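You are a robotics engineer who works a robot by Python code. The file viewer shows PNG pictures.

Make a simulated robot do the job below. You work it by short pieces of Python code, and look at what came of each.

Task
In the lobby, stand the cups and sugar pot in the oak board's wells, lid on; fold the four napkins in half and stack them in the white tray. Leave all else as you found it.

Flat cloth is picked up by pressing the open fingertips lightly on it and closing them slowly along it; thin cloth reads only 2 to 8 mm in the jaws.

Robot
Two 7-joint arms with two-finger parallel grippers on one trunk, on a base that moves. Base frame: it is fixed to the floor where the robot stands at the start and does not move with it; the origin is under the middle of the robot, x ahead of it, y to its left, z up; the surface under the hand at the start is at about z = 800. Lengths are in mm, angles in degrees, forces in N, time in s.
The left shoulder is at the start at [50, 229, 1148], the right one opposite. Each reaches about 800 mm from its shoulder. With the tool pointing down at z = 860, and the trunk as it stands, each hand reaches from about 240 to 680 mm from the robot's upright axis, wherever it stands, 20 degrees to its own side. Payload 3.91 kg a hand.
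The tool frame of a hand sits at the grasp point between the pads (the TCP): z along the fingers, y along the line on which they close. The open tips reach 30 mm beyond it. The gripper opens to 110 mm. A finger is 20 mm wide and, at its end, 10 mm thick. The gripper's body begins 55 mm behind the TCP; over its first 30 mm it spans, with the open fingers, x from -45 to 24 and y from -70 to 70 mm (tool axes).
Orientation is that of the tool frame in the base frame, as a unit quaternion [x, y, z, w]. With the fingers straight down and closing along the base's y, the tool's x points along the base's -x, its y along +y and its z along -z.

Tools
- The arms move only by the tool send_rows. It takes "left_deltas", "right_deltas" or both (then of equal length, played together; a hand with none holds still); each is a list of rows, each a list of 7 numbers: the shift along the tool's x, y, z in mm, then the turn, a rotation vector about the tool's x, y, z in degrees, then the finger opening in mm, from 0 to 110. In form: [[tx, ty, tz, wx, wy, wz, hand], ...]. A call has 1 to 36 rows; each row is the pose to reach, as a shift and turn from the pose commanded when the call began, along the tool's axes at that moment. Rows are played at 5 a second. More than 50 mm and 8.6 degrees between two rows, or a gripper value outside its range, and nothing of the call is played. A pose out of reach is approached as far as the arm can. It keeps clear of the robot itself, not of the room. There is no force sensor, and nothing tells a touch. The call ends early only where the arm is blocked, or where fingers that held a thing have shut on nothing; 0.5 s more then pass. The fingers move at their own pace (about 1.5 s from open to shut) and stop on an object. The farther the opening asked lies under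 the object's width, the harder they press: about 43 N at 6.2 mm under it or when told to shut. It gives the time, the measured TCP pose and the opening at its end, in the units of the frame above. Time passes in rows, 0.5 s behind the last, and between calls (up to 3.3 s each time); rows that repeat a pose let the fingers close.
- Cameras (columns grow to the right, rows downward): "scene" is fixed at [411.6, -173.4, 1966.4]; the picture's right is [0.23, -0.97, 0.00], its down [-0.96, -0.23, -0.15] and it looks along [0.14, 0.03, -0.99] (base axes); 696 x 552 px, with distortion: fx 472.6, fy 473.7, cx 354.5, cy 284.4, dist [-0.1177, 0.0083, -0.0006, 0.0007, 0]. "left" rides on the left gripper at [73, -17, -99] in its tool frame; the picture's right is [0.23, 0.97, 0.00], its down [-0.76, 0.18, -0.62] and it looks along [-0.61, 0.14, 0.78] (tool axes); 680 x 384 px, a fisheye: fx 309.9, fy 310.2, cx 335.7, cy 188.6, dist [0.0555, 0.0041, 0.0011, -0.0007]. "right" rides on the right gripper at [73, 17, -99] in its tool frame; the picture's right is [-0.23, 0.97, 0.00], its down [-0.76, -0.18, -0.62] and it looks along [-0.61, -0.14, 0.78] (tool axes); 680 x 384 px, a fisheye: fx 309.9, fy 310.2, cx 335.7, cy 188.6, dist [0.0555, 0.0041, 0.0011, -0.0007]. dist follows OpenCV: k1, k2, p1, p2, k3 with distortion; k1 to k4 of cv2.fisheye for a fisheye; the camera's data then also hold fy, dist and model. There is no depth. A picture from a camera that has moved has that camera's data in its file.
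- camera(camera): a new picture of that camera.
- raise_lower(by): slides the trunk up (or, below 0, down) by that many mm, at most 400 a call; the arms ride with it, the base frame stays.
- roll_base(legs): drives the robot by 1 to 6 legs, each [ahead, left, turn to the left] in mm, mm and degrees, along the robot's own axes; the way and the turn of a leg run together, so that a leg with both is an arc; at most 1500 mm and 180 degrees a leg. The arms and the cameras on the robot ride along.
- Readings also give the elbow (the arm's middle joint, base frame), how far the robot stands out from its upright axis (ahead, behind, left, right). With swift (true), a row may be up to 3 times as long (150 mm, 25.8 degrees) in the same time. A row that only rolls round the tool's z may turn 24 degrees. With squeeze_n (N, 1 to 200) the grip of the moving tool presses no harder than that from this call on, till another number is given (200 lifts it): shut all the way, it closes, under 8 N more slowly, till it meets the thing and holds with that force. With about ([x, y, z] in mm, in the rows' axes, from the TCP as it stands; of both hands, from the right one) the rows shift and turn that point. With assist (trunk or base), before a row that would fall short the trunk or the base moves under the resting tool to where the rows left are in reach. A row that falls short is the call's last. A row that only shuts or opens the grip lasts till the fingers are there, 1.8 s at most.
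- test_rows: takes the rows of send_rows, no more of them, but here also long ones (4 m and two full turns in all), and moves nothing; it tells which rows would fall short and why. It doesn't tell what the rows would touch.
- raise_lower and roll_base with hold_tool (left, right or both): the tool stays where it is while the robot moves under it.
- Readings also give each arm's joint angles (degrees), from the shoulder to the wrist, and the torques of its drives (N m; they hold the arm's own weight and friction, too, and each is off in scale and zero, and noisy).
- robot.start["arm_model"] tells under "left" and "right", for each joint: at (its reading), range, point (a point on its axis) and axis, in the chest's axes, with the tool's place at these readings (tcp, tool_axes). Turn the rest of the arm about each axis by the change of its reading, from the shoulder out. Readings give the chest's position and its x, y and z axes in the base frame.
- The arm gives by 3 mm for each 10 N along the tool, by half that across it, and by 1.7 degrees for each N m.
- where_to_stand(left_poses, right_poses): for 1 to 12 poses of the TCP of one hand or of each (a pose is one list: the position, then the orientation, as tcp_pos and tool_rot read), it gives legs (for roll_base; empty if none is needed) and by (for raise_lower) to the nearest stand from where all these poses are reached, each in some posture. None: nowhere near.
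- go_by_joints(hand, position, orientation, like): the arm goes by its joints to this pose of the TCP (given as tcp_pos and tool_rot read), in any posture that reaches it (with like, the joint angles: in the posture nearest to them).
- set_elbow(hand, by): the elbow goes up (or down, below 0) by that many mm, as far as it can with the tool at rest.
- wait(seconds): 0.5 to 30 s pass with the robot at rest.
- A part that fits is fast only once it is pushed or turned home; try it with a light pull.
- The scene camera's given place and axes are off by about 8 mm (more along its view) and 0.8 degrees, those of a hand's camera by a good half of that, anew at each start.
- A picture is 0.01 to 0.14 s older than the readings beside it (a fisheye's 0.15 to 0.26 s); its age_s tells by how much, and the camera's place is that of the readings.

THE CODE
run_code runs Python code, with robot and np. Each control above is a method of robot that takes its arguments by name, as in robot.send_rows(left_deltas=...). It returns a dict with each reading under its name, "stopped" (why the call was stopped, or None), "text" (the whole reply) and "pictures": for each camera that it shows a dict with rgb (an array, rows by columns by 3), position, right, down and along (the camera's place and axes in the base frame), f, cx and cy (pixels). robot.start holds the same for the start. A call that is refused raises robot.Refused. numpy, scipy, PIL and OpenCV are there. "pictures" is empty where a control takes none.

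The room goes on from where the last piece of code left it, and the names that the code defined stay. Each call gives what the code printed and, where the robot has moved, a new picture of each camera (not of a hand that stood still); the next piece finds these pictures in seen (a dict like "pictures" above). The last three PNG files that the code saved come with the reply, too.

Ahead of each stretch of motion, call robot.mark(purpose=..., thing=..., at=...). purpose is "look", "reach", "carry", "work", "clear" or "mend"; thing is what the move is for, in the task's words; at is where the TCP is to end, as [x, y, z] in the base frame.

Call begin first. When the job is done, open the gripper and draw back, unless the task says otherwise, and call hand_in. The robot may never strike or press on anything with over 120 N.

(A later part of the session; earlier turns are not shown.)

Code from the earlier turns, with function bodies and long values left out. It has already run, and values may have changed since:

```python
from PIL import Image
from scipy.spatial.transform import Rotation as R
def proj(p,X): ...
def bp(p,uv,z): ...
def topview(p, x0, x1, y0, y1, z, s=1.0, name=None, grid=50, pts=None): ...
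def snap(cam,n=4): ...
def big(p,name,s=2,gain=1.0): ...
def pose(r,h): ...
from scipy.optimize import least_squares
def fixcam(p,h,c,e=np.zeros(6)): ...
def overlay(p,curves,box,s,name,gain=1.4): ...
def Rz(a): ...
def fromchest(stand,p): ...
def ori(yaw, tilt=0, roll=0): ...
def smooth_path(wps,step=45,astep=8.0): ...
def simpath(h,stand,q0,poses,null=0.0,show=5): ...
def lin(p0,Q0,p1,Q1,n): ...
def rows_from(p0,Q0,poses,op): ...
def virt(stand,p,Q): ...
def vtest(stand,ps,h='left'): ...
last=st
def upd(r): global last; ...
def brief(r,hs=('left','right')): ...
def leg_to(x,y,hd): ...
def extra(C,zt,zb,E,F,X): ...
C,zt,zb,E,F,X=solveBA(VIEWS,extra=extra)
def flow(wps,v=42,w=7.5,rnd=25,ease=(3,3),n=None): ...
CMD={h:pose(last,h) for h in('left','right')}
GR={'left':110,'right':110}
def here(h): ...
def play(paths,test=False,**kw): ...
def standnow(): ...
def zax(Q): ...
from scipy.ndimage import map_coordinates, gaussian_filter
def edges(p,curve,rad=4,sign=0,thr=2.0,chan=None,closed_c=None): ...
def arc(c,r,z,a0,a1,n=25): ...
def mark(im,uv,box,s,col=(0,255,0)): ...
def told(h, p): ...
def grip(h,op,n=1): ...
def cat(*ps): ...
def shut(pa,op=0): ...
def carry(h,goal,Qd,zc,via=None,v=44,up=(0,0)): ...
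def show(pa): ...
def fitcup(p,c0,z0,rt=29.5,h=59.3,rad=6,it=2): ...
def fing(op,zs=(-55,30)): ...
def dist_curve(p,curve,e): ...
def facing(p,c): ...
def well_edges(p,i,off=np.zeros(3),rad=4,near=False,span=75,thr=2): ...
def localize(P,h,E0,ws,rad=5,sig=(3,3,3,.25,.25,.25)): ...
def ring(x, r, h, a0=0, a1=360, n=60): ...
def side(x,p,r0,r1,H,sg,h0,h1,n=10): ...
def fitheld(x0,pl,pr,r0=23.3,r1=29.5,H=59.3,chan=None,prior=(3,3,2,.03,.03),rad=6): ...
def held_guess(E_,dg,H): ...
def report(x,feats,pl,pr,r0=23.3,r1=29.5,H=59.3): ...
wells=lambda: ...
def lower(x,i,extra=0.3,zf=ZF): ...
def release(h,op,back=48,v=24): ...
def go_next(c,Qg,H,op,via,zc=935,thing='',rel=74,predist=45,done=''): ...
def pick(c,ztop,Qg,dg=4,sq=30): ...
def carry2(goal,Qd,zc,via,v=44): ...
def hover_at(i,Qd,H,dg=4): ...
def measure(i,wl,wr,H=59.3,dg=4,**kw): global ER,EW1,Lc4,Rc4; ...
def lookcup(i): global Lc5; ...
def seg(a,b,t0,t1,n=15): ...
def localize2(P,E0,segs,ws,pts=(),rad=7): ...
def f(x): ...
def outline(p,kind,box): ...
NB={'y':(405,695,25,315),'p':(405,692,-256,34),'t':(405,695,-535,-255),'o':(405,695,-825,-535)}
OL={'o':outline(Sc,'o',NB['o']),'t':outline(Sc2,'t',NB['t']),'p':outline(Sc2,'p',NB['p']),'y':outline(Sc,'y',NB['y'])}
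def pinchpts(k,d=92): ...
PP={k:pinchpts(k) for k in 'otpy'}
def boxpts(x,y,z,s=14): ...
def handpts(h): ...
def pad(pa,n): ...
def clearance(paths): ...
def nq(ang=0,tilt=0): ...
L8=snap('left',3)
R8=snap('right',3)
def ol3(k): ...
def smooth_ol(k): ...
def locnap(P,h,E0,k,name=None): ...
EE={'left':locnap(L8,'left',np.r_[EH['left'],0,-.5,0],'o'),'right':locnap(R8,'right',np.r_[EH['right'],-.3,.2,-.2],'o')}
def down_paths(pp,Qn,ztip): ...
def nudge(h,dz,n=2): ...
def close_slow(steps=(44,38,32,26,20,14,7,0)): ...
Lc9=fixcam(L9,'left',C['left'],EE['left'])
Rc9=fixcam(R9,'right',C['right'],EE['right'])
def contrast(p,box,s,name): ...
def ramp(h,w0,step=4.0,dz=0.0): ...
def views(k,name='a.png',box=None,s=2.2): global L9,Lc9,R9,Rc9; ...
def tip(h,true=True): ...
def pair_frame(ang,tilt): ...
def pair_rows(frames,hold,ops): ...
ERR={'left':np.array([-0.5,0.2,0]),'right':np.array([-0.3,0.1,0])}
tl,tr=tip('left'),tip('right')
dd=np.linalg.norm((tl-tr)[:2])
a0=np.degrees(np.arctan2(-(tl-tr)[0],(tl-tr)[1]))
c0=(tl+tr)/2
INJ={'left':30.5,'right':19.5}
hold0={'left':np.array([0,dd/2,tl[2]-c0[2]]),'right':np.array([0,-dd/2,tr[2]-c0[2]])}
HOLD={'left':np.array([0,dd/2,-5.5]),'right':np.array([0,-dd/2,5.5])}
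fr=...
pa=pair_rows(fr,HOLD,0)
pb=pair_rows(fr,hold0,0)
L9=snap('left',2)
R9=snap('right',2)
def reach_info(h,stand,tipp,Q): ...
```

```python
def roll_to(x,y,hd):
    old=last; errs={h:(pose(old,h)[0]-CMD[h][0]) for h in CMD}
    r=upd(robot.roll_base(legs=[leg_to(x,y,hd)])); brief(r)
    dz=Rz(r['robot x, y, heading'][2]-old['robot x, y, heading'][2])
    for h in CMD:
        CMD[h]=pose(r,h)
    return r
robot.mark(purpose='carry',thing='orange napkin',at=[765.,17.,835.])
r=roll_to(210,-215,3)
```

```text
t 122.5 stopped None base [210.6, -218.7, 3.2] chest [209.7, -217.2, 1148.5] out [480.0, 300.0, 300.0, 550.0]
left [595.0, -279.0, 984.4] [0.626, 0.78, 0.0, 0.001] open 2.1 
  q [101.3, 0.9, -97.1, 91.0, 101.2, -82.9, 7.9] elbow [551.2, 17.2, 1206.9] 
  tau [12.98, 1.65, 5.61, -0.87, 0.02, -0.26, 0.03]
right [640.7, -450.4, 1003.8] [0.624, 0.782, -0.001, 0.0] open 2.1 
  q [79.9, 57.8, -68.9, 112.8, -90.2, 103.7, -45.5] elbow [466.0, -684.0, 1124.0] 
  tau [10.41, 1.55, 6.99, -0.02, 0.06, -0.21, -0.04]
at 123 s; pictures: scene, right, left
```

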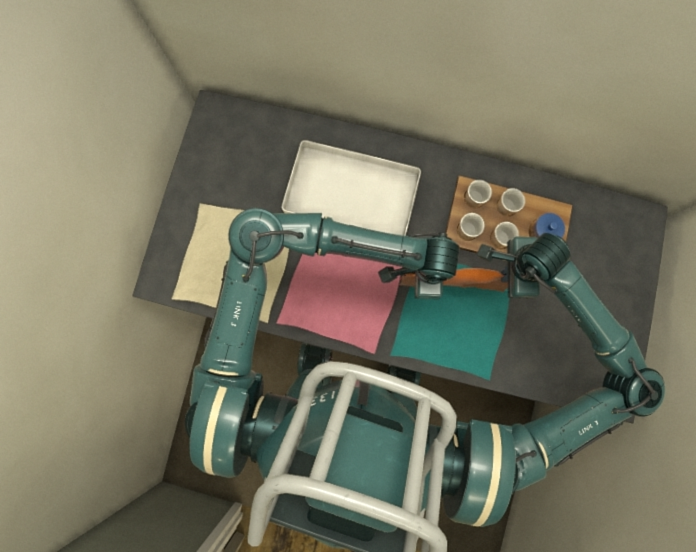

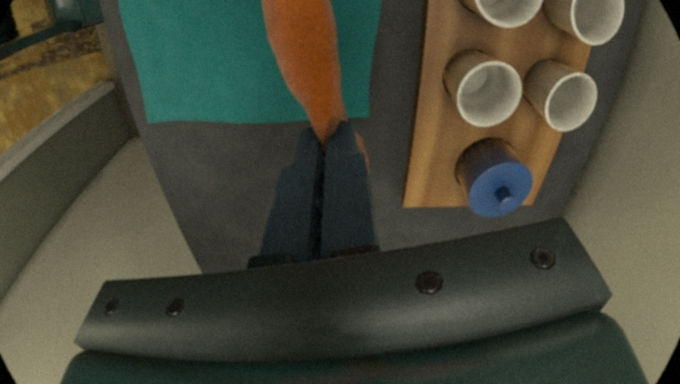

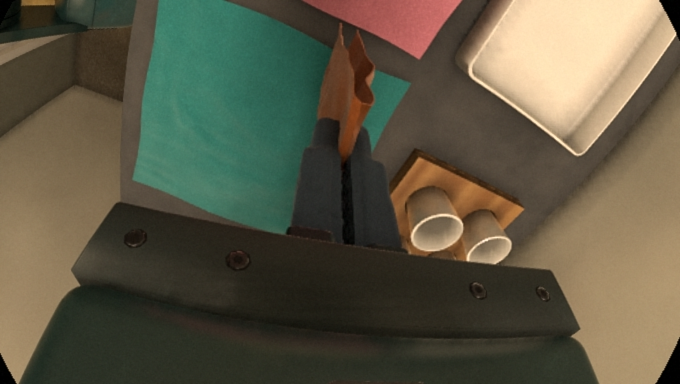

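```python
for h in EE: EE[h]=np.r_[Rz(20).apply(EE[h][:3]),Rz(20).apply(EE[h][3:])]
print(EE)
ERR={h:np.zeros(3) for h in EE}
def curframe():
    tl,tr=tip('left'),tip('right'); c=(tl+tr)/2; F_=pose(last,'left')[1]*ori(-90).inv(); F2=pose(last,'right')[1]*ori(-90).inv(); F_=R.concatenate([F_,F2]).mean()
    return c,F_,{'left':F_.inv().apply(tl-c),'right':F_.inv().apply(tr-c)}
def blend_rows(fr,h0,h1,ops=0,m=5):
    pa=pair_rows(fr,h1,ops); pb=pair_rows(fr,h0,ops)
    for h in pa:
        for i in range(len(fr)):
            w=min(1,(i+1)/m); pa[h][0][i]=(pa[h][0][i][0]*w+pb[h][0][i][0]*(1-w),pa[h][0][i][1])
    return pa
c0,F0,h0=curframe(); print(c0,h0)
TY=-75.5
fr,_=flow([(c0,F0,0),(np.array([700,-180,968.]),pair_frame(4,8),0),(np.array([800,TY-10,962.]),pair_frame(0,20),0),(np.array([846,TY,925.]),pair_frame(0,25),0)],v=36,ease=(3,5),rnd=30)
pa=blend_rows(fr,h0,HOLD); show(pa['right']); print(clearance(pa))
r=play(pa)
L9=snap('left',2); R9=snap('right',2)
def rect(x0,x1,y0,y1,z): return np.vstack([np.linspace(a,b,25) for a,b in(([x0,y0,z],[x1,y0,z]),([x1,y0,z],[x1,y1,z]),([x1,y1,z],[x0,y1,z]),([x0,y1,z],[x0,y0,z]))])
TR=[rect(697,885,-229.5,79,836),rect(699,883,-227,76.5,803)]
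overlay(fixcam(L9,'left',C['left'],EE['left']),TR,(0,0,680,300),2,'a.png'); overlay(fixcam(R9,'right',C['right'],EE['right']),TR,(0,0,680,300),2,'b.png');
```

```text
{'left': array([ 4.6 , -0.19,  4.09,  0.17, -0.47,  0.03]), 'right': array([ 0.  , -5.4 , -3.93, -0.26,  0.08, -0.27])}
[ 620.16 -367.54  964.18] {'left': array([-0.65, 90.66, -5.57]), 'right': array([  0.65, -90.66,   5.57])}
16 [[643, -443, 1004], [648, -428, 1004], [655, -405, 1005], [665, -375, 1005], [675, -344, 1006], [685, -314, 1006], [697, -284, 1007], [712, -257, 1006], [731, -233, 1005], [752, -210, 1003], [773, -189, 999], [792, -175, 991], [807, -168, 981], [819, -164, 971], [827, -162, 965], [831, -160, 961]]
[32, 32, 31, 31, 31, 31, 31, 30, 30, 30, 30, 30, 30, 30, 30, 30]
left err [-0.1  0.6 -0.8] [-0.08 -0.08 -0.02]
right err [-0.3  0.9  0.5] [ 0.08 -0.08  0.02]
t 127.5 stopped None base [210.6, -218.4, 3.2] chest [209.4, -216.4, 1148.1] out [660.0, 300.0, 450.0, 300.0]
left [830.9, 15.6, 942.3] [0.69, 0.69, 0.153, 0.154] open 2.1 
  q [94.3, 33.2, -103.5, 75.9, 78.9, -61.0, -45.6] elbow [506.1, 184.0, 1164.2] 
  tau [15.81, 0.93, 5.57, -0.69, -0.33, 0.22, 0.03]
right [830.7, -159.5, 961.6] [0.69, 0.69, 0.154, 0.153] open 2.1 
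  q [84.3, 0.6, -82.3, 57.1, -120.6, 80.4, -29.4] elbow [580.1, -407.0, 1119.9] 
  tau [16.33, 0.2, 5.24, 1.44, -0.39, -0.24, 0.14]
at 128 s; pictures: scene, right, left, a.png, b.png
```

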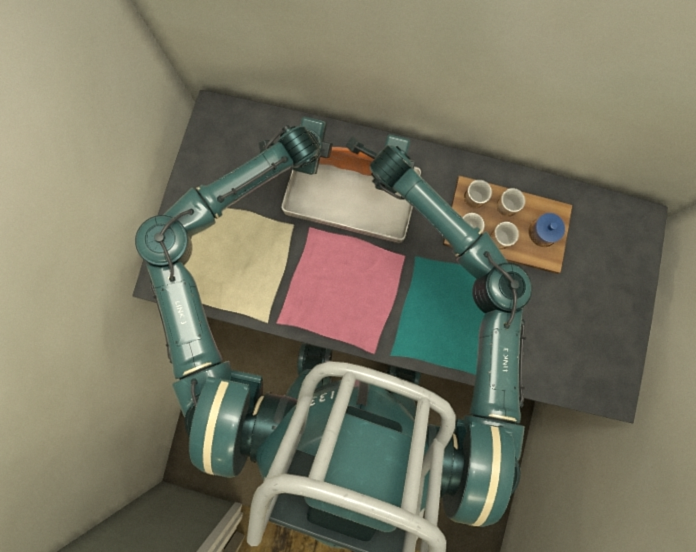

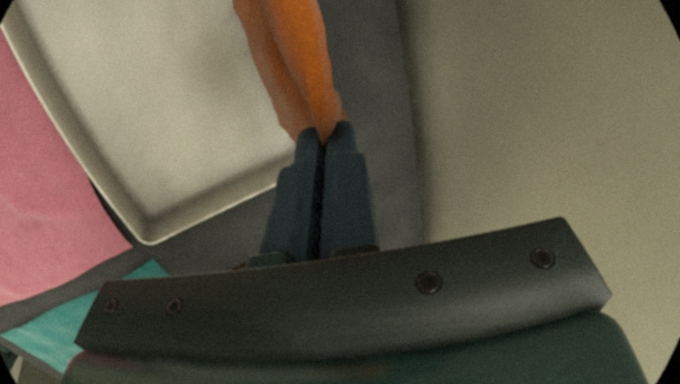

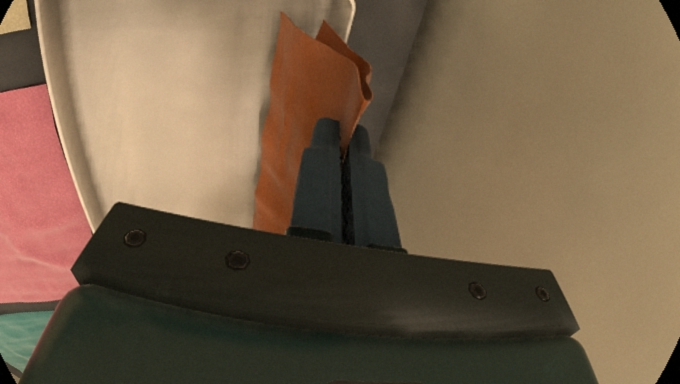

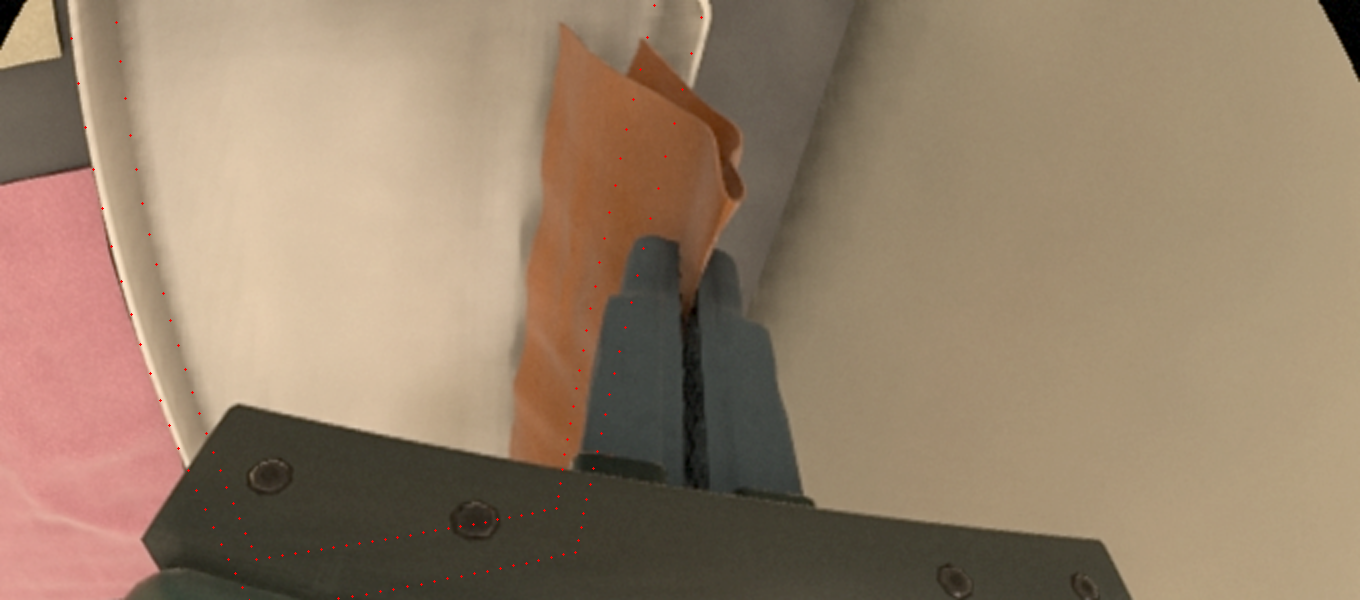

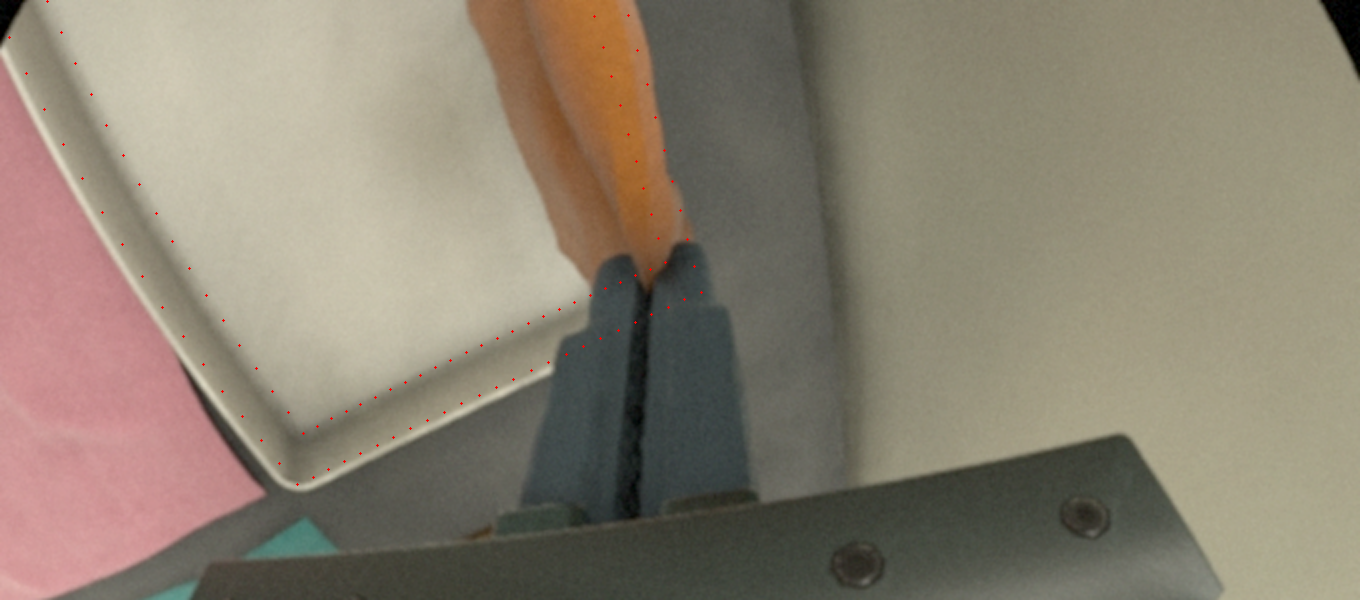

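```python
def ridge(p,curve,rad=5):
    g=gaussian_filter(p['rgb'].astype(float).mean(2),0.8); uv=proj(p,curve); t=np.gradient(uv,axis=0); n=np.c_[t[:,1],-t[:,0]]; n/=np.linalg.norm(n,axis=1,keepdims=True)
    s=np.arange(-rad,rad+.01,.2); out=[]
    for a,b in zip(uv,n):
        q=a+s[:,None]*b
        if q.min()<1 or q[:,0].max()>678 or q[:,1].max()>382: continue
        v=map_coordinates(g,[q[:,1],q[:,0]],order=1); k=np.argmax(v)
        if 3<k<len(s)-4 and v[k]-max(v[0],v[-1])>8: out.append(q[k])
    return np.array(out).reshape(-1,2)
TRS=[np.linspace(a,b,30) for a,b in(([710,79,836],[872,79,836]),([710,-229.5,836],[872,-229.5,836]),([697,66,836],[697,-216,836]),([885,66,836],[885,-216,836]))]
def loctray(P,h,E0):
    Ecur=np.array(E0,float)
    for it in range(2):
        p=fixcam(P,h,C[h],Ecur); Fs=[]
        for c in TRS:
            e=ridge(p,c,6 if it==0 else 4)
            if len(e):
                lim=(195+(e[:,0]-120)*0.155) if h=='left' else (275-(e[:,0]-110)*0.14)
                e=e[(e[:,1]<lim)&~((e[:,0]>265)&(e[:,0]<400)&(e[:,1]>40))]
            if len(e): Fs.append((c,e))
        s=least_squares(lambda x:np.concatenate([dist_curve(fixcam(P,h,C[h],x),c,e)/1.0 for c,e in Fs]+[(x-E0)/[3,3,1.2,.15,.15,.15]]),Ecur,loss='cauchy'); Ecur=s.x
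    print(h,'E',Ecur,[len(e) for c,e in Fs],np.median(abs(s.fun)).round(2)); return Ecur
ET={'left':loctray(L9,'left',EE['left']),'right':loctray(R9,'right',EE['right'])}
pl=fixcam(L9,'left',C['left'],ET['left']); pr=fixcam(R9,'right',C['right'],ET['right'])
for z in (820,828): print(z,bp(pl,np.array([(561,22),(642,38),(541,170),(527,270),(513,400)])/2,z).round(0).tolist(),bp(pr,np.array([(470,10),(520,150),(558,248)])/2,z).round(0).tolist())
print(tip('left'),tip('right'))
```

```text
left E [ 2.91 -0.22  2.88  0.17 -0.47  0.05] [13, 3] 0.12
right E [ 4.14 -2.86 -4.22 -0.22  0.07 -0.2 ] [18, 18] 0.18
820 [[841.0, 55.0, 820.0], [871.0, 53.0, 820.0], [843.0, 1.0, 820.0], [842.0, -41.0, 820.0], [842.0, -112.0, 820.0]] [[841.0, -93.0, 820.0], [841.0, -147.0, 820.0], [841.0, -190.0, 820.0]]
828 [[839.0, 56.0, 828.0], [868.0, 55.0, 828.0], [840.0, 5.0, 828.0], [840.0, -37.0, 828.0], [839.0, -104.0, 828.0]] [[840.0, -93.0, 828.0], [840.0, -145.0, 828.0], [840.0, -187.0, 828.0]]
[848.22  15.36 919.22] [ 843.42 -164.85  930.5 ]
at 128 s; pictures: none, as the robot has not moved
```

```python
EE={h:ET[h].copy() for h in ET}; EE['left'][2]=3.3
ERR={h:pose(last,h)[0]-CMD[h][0] for h in EE}
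def lay(zfl,inj,dd,xe=862,ty=TY,start=None,v=13,hend=14):
    L=124.5-(inj['left']+inj['right'])/2; o=(inj['left']-inj['right'])/2
    c0,F0,h0=curframe()
    W_=[(xe+6,L+12,25),(xe-4,L-2,26),(xe-27,L*.855,28),(xe-.573*L,L*.59,33),(xe-.815*L,L*.30,38),(xe-L+5,hend,40)]
    wp=(start or [(c0,F0,0)])+[(np.array([x,ty,zfl+h]),pair_frame(0,t),0) for x,h,t in W_]
    fr,_=flow(wp,v=v,ease=(2,2),rnd=7); out={}
    for h,sg in(('left',1),('right',-1)):
        ps=[]
        for i,(c,F_) in enumerate(fr):
            u=np.clip(1-(c[2]-zfl-hend)/(L-hend),0,1); a=np.radians(25+50*u)
            off=np.array([0,sg*dd/2,0])+sg*o*np.array([np.sin(a),0,-np.cos(a)]); w=min(1,(i+1)/3)
            off=off*w+F_.apply(h0[h])*(1-w); Q=F_*ori(-90); ps.append((c+off-30*zax(Q)-EE[h][:3]-ERR[h],Q))
        out[h]=(ps,[0]*len(ps))
    return out
pa=lay(803.5,INJ,179.5); show(pa['left']); show(pa['right']); print(min(clearance(pa)))
r=play(pa); print(tip('left'),tip('right'))
def trayviews():
    global L9,R9
    L9=snap('left',2); R9=snap('right',2)
    overlay(fixcam(L9,'left',C['left'],EE['left']),TR[:1],(0,0,680,300),2,'a.png'); overlay(fixcam(R9,'right',C['right'],EE['right']),TR[:1],(0,0,680,300),2,'b.png')
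    topview(fixcam(snap('scene',3),'scene',C['scene']),670,920,-250,100,808,3.5,'c.png',grid=50)
trayviews()
```

```text
15 [[836, 15, 942], [844, 15, 939], [851, 14, 932], [845, 14, 923], [835, 14, 916], [824, 14, 909], [814, 14, 901], [804, 14, 893], [794, 14, 884], [785, 14, 875], [776, 14, 866], [768, 14, 856], [759, 14, 846], [754, 14, 840], [751, 14, 837]]
15 [[834, -161, 959], [840, -162, 955], [845, -163, 948], [839, -163, 939], [829, -163, 931], [817, -163, 925], [806, -163, 916], [795, -163, 907], [785, -163, 898], [775, -163, 888], [766, -163, 878], [757, -163, 867], [748, -163, 856], [742, -163, 849], [739, -163, 846]]
31
left err [0.2 0.1 0. ] [0.12 0.13 0.13]
right err [0.6 0.8 0.7] [ 0.21  0.16 -0.1 ]
t 131.4 stopped None base [210.6, -218.4, 3.2] chest [209.6, -216.6, 1148.8] out [590.0, 300.0, 500.0, 320.0]
left [751.0, 14.0, 836.6] [0.664, 0.665, 0.242, 0.24] open 2.1 
  q [81.4, 44.5, -109.7, 101.3, 34.3, -51.1, -9.1] elbow [463.8, 232.2, 1106.9] 
  tau [12.85, 0.75, 5.83, 0.49, -0.44, -0.12, -0.1]
right [739.7, -162.5, 846.3] [0.666, 0.664, 0.242, 0.24] open 2.1 
  q [72.0, 8.9, -96.8, 86.7, -148.1, 78.2, 2.1] elbow [567.1, -452.8, 1050.9] 
  tau [13.25, -1.75, 6.17, 0.83, -0.52, -0.04, 0.08]
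[773.14  13.88 816.87] [ 763.06 -165.31  819.05]
at 131 s; pictures: scene, right, left, a.png, b.png, c.png
```

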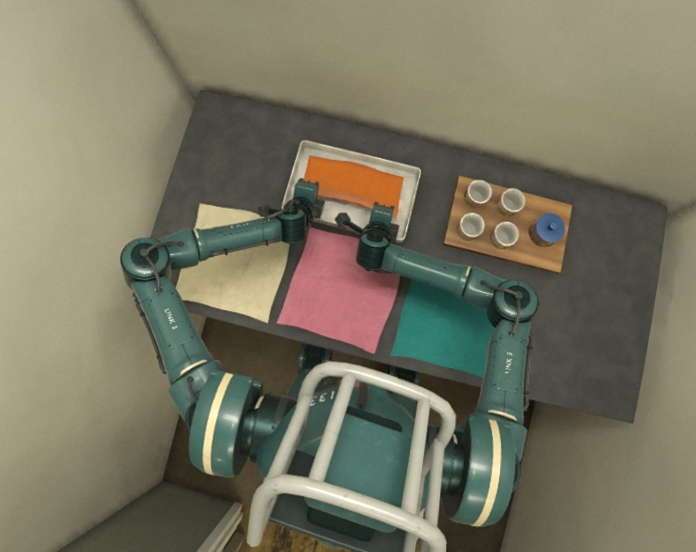

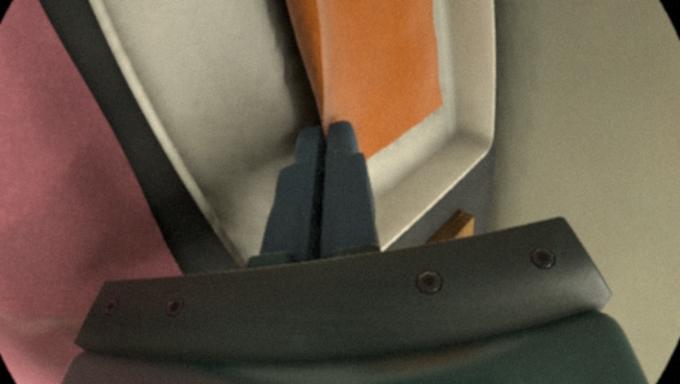

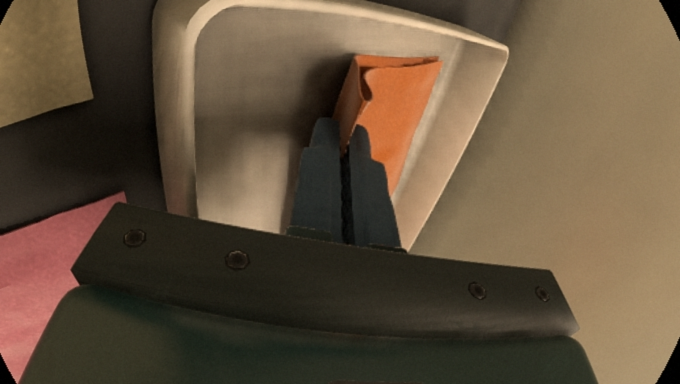

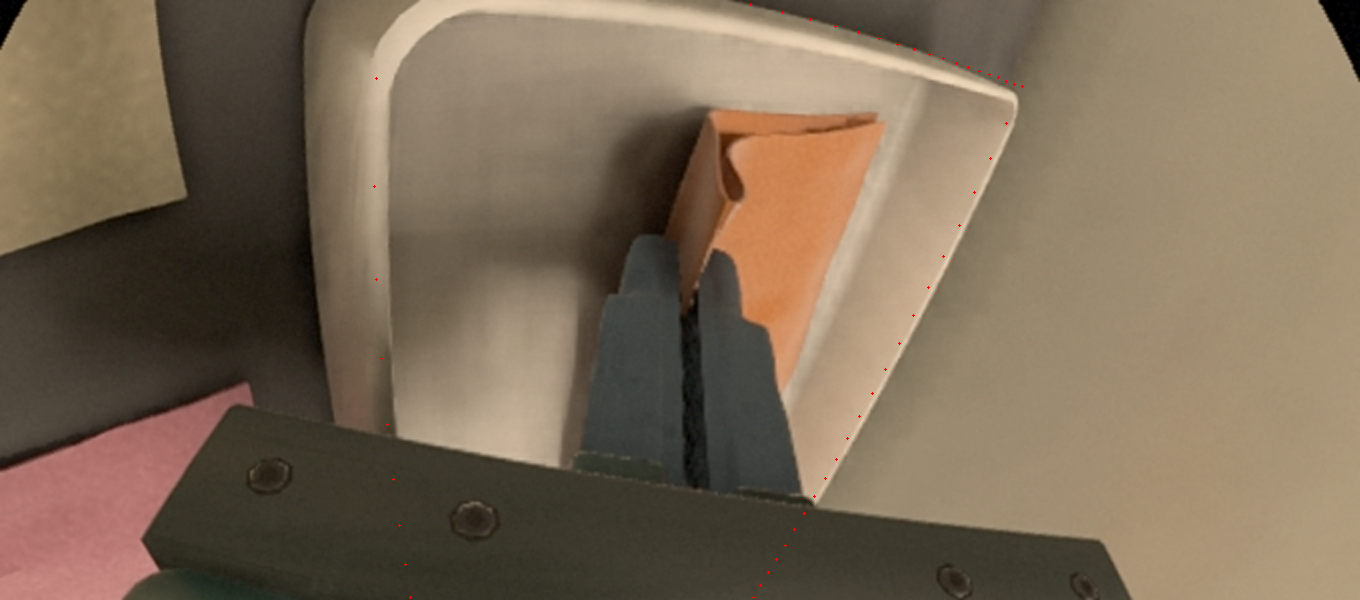

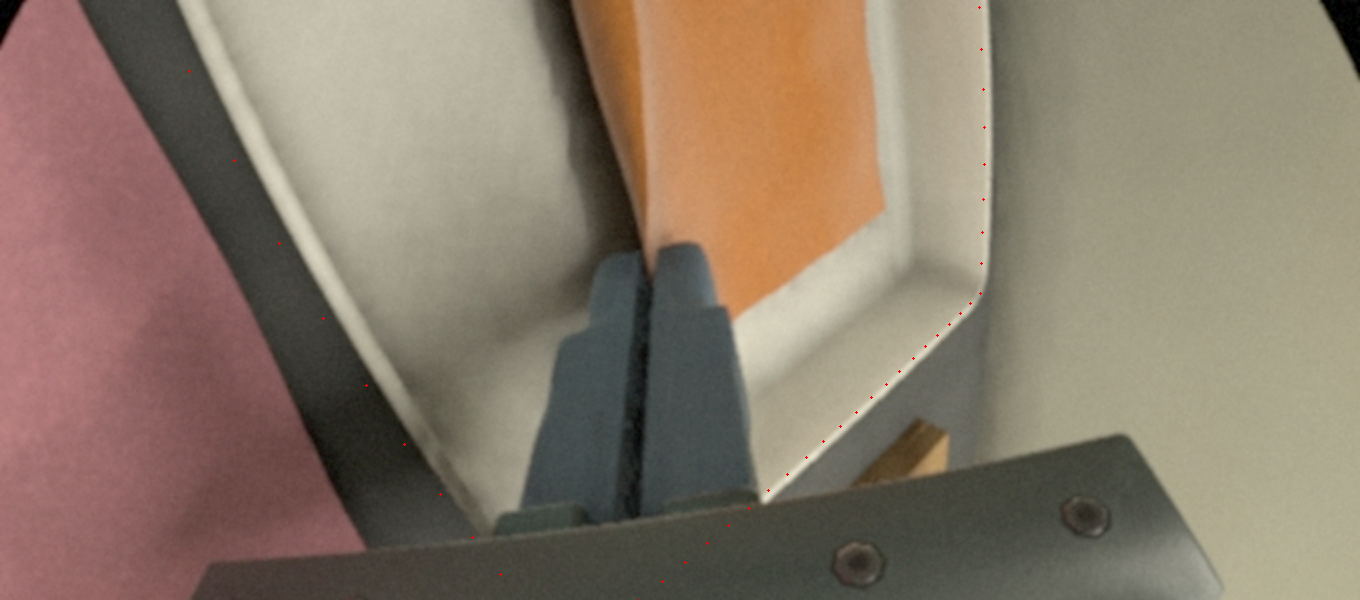

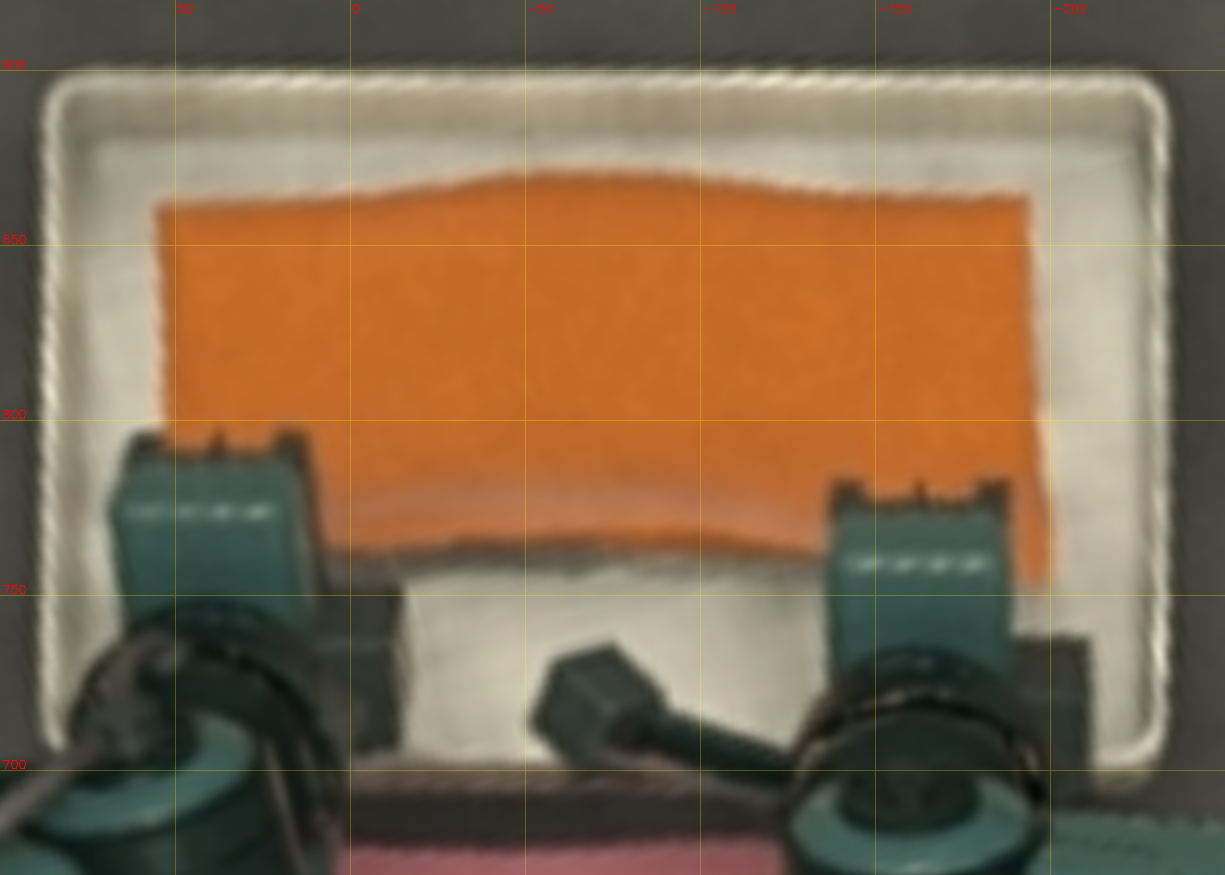

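```python
def let_go(op=14,back=(6,16,30,46)):
    out={}
    for h in('left','right'):
        p0,Q0,g=here(h); out[h]=([(p0,Q0)]+[(p0-b*zax(Q0),Q0) for b in back],[op]*(1+len(back)))
    return out
robot.mark(purpose='clear',thing='orange napkin',at=[float(v) for v in CMD['left'][0]-46*zax(CMD['left'][1])])
r=play(let_go()); trayviews()
```

```text
left err [ 0.1  1.3 -0. ] [0.12 0.13 0.13]
right err [0.  1.  0.3] [ 0.21  0.16 -0.1 ]
t 133.1 stopped None base [210.6, -218.4, 3.2] chest [209.7, -216.6, 1148.8] out [560.0, 300.0, 520.0, 320.0]
left [721.3, 15.2, 871.8] [0.664, 0.665, 0.242, 0.24] open 14.1 
  q [84.8, 49.6, -108.7, 111.4, 35.7, -56.7, -9.2] elbow [446.1, 250.9, 1122.9] 
  tau [12.07, 0.15, 6.0, 1.27, -0.46, -0.1, 0.02]
right [709.5, -162.3, 881.2] [0.666, 0.664, 0.242, 0.24] open 14.1 
  q [74.4, 10.3, -95.1, 95.9, -146.1, 85.6, 4.5] elbow [571.0, -460.9, 1063.8] 
  tau [13.72, -1.56, 6.99, 1.09, -0.55, 0.03, -0.06]
at 133 s; pictures: scene, right, left, a.png, b.png, c.png
```

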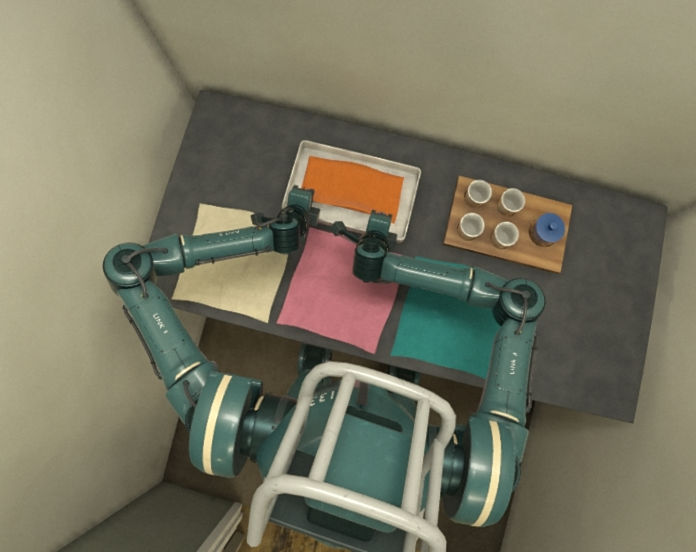

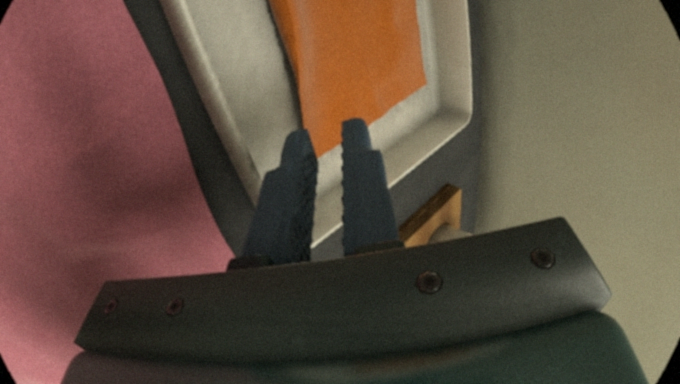

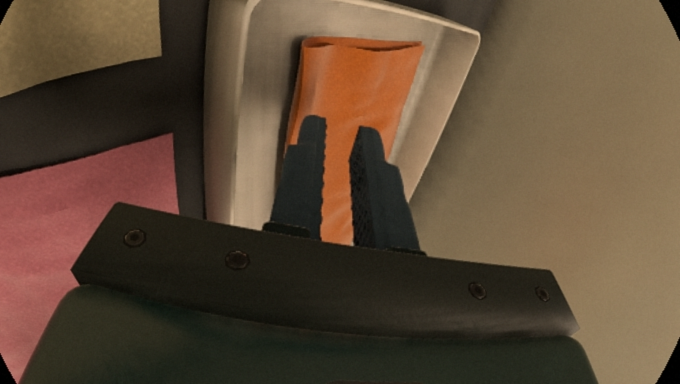

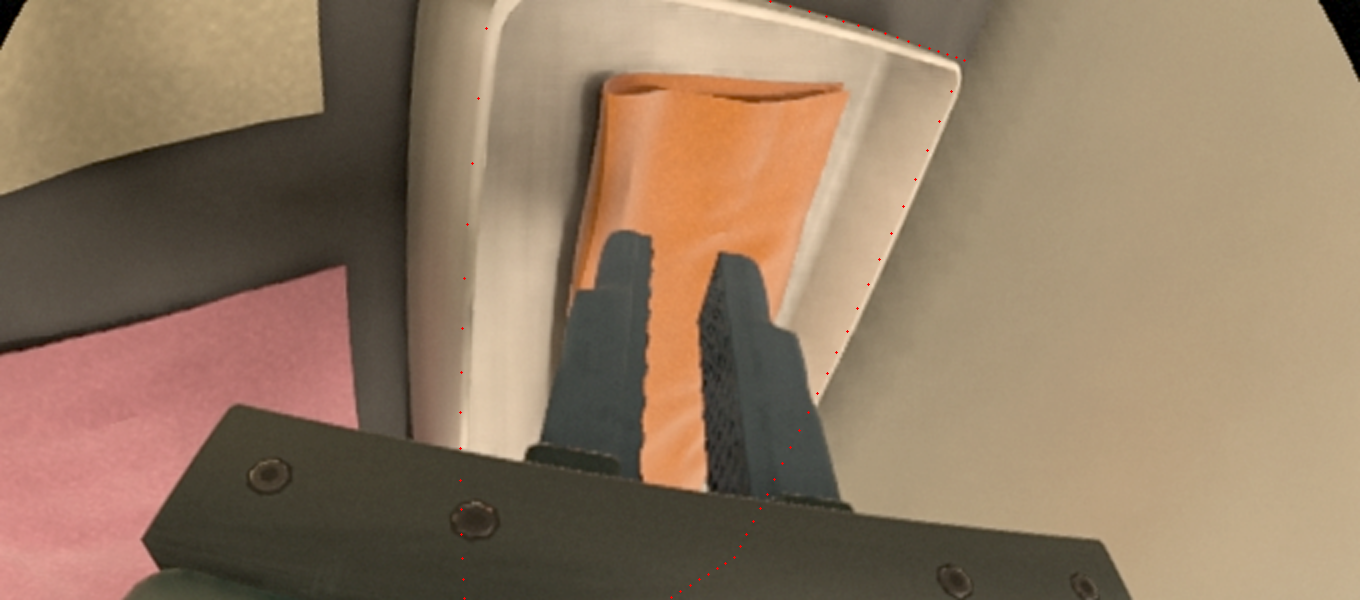

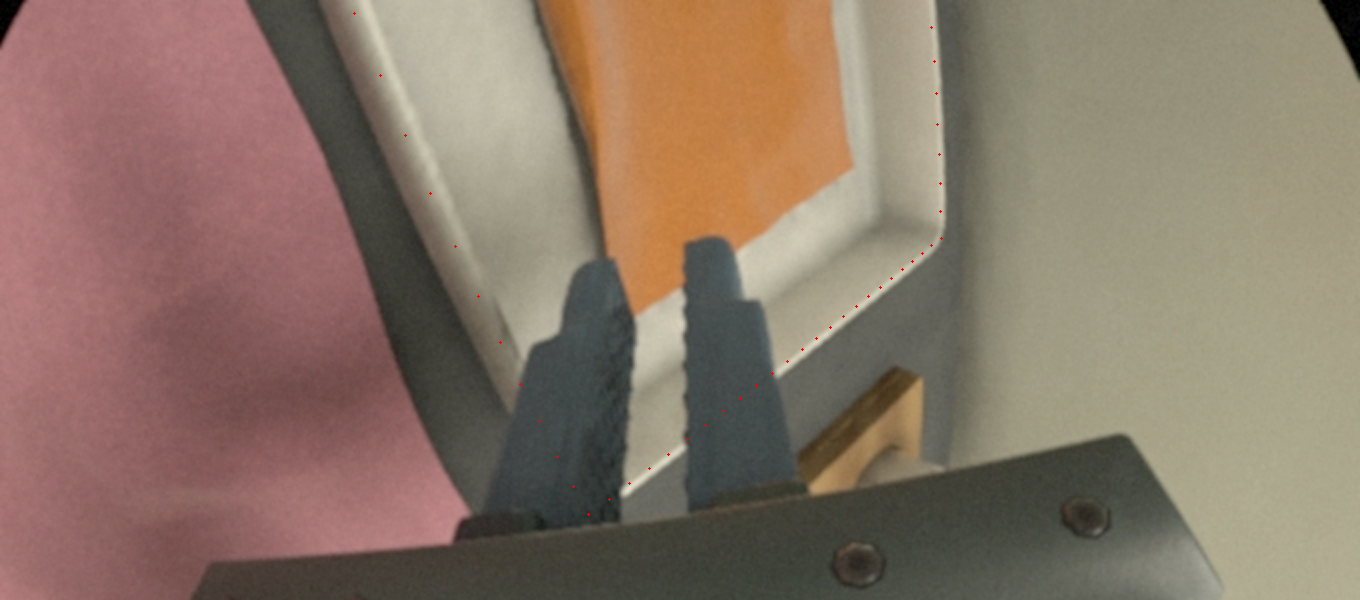

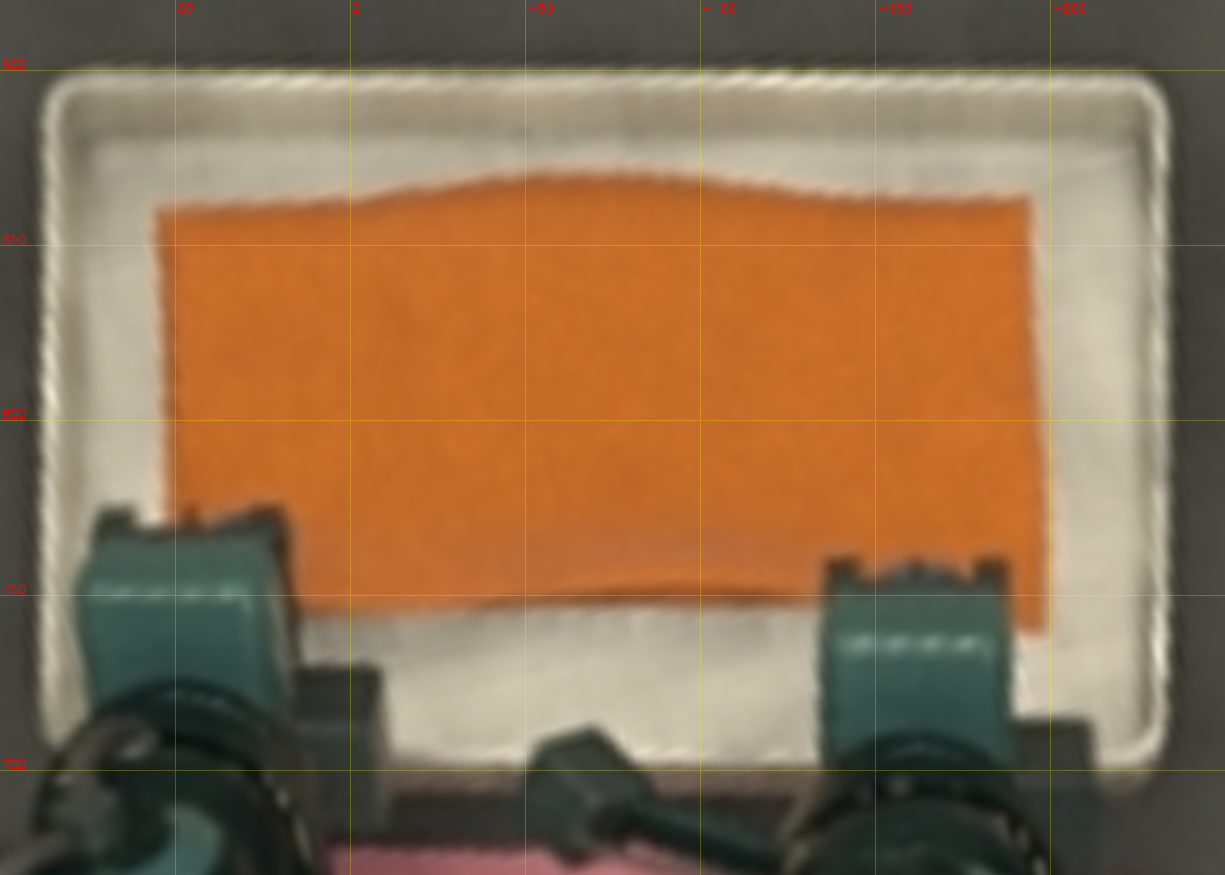

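```python
def to_napkin(k,Eg,W0=70,hover=30,test=False):
    pp,ang=PP[k]; Qn=nq(ang); c0,F0,h0=curframe(); c1=np.r_[(pp['left']+pp['right'])/2,zt+hover]
    h1={h:Rz(-ang).apply(np.r_[pp[h],zt+hover]-c1)-Rz(-ang).apply(Eg[h][:3]-EE[h][:3]) for h in pp}
    up=c0-25*F0.apply([0,0,-1]); mid=(up+c1)/2; mid[2]=880
    fr,ops=flow([(c0,F0,GR['left']),(up,F0,GR['left']),(mid,pair_frame(ang/2,17),40),(c1+[8,0,22],pair_frame(ang,0),W0),(c1,pair_frame(ang,0),W0)],v=42,w=7.5,ease=(1,3),rnd=18)
    ops=np.array([GR['left'] if i<3 else W0 for i in range(len(fr))],float)
    pa=blend_rows(fr,h0,h1,ops,m=len(fr)); print(min(clearance(pa)))
    robot.mark(purpose='reach',thing=NAMES[k],at=[float(v) for v in np.r_[pp['left'],830]])
    if test:
        show(pa['right']); play(pa,test=True)
        for h in pa: simpath(h,standnow(),last[h+'_joint angles'],pa[h][0],0.02,4)
        return
    return play(pa)
NAMES={'o':'orange napkin','t':'teal napkin','p':'pink napkin','y':'yellow napkin'}
def lookn(k,Eg):
    global L8,R8
    L8=snap('left',3); R8=snap('right',3)
    return {'left':locnap(L8,'left',Eg['left'],k,'a.png'),'right':locnap(R8,'right',Eg['right'],k,'b.png')}
Eg={'left':np.array([3.8,-0.2,3,0.17,-.47,.05]),'right':np.array([0.5,-3.5,-3.5,-.25,.08,-.25])}
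to_napkin('t',Eg,test=True)
```

```text
33
12 [[698, -168, 893], [680, -196, 903], [663, -232, 907], [647, -269, 910], [630, -305, 913], [615, -342, 911], [599, -378, 905], [584, -415, 899], [569, -452, 892], [558, -476, 884], [551, -484, 871], [548, -486, 863]]
12 rows: every row is in reach
0 [709.  10. 885.] [  86.   51. -108.  115.   37.  -60.   -9.] [ 443.  255. 1128.] 0.0
4 [ 636. -126.  903.] [  87.   29. -100.  115.   63.  -79.   -3.] [ 518.  166. 1132.] 0.0
8 [ 570. -272.  884.] [ 81.   3. -95.  98.  77. -86.   3.] [ 553.   28. 1100.] 0.0
11 [ 546. -305.  858.] [ 77.  -3. -96.  93.  77. -85.   4.] [ 549.   -6. 1078.] 0.1
0 [ 698. -168.  893.] [  75.   11.  -94.   99. -145.   88.    5.] [ 572. -467. 1070.] 0.0
4 [ 630. -305.  913.] [  76.   38.  -87.  122. -122.   90.   -3.] [ 531. -604. 1089.] 0.0
8 [ 569. -452.  892.] [  73.   68.  -86.  130. -106.   84.  -24.] [ 415. -715. 1111.] 0.0
11 [ 548. -486.  863.] [  68.   75.  -87.  130. -106.   80.  -30.] [ 382. -731. 1112.] 0.2
at 133 s; pictures: scene
```

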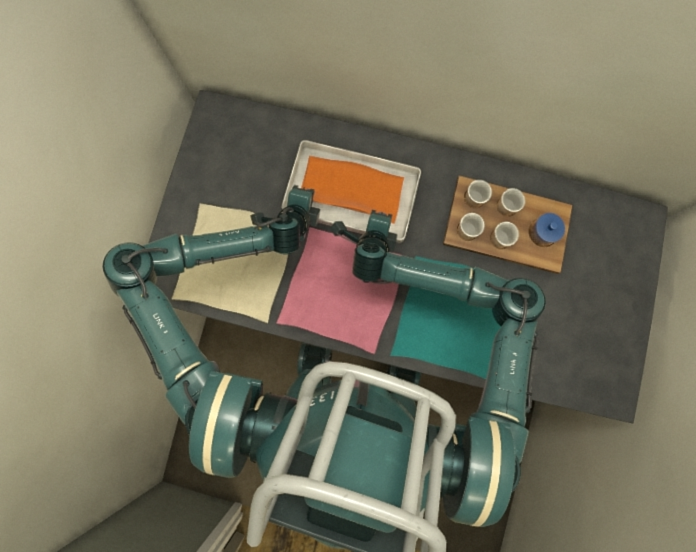

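```python
ERR={h:pose(last,h)[0]-CMD[h][0] for h in EE}
ETRAY={h:EE[h].copy() for h in EE}; ETRAY['right'][0]=2.0
r=to_napkin('t',Eg)
EE=lookn('t',Eg)
```

```text
32
left err [-0.7  0.3  0.2] [-0.08 -0.08  0.16]
right err [-0.1  0.9 -0.2] [-0.08 -0.08 -0.16]
t 136.0 stopped None base [210.6, -218.4, 3.2] chest [209.7, -216.5, 1148.5] out [410.0, 300.0, 300.0, 590.0]
left [545.2, -305.8, 857.0] [0.707, 0.707, 0.0, 0.001] open 70.5 
  q [80.3, -4.0, -99.5, 92.7, 79.7, -81.7, 4.9] elbow [550.9, -9.0, 1092.9] 
  tau [11.12, -0.02, 5.66, 1.06, -0.1, -0.05, 0.06]
right [547.2, -485.6, 862.8] [0.709, 0.705, 0.0, 0.001] open 69.6 
  q [67.2, 74.9, -86.3, 130.2, -106.7, 79.9, -29.8] elbow [382.9, -730.0, 1111.0] 
  tau [6.34, 2.98, 5.13, 1.73, -0.1, -0.13, 0.07]
left E [ 2.82  0.46  2.12  0.2  -0.46 -0.07] 119 0.23737883099391283
right E [-1.12 -1.67 -1.6  -0.46  0.25 -0.31] 67 0.4315892996607742
at 136 s; pictures: scene, right, left, a.png, b.png
```

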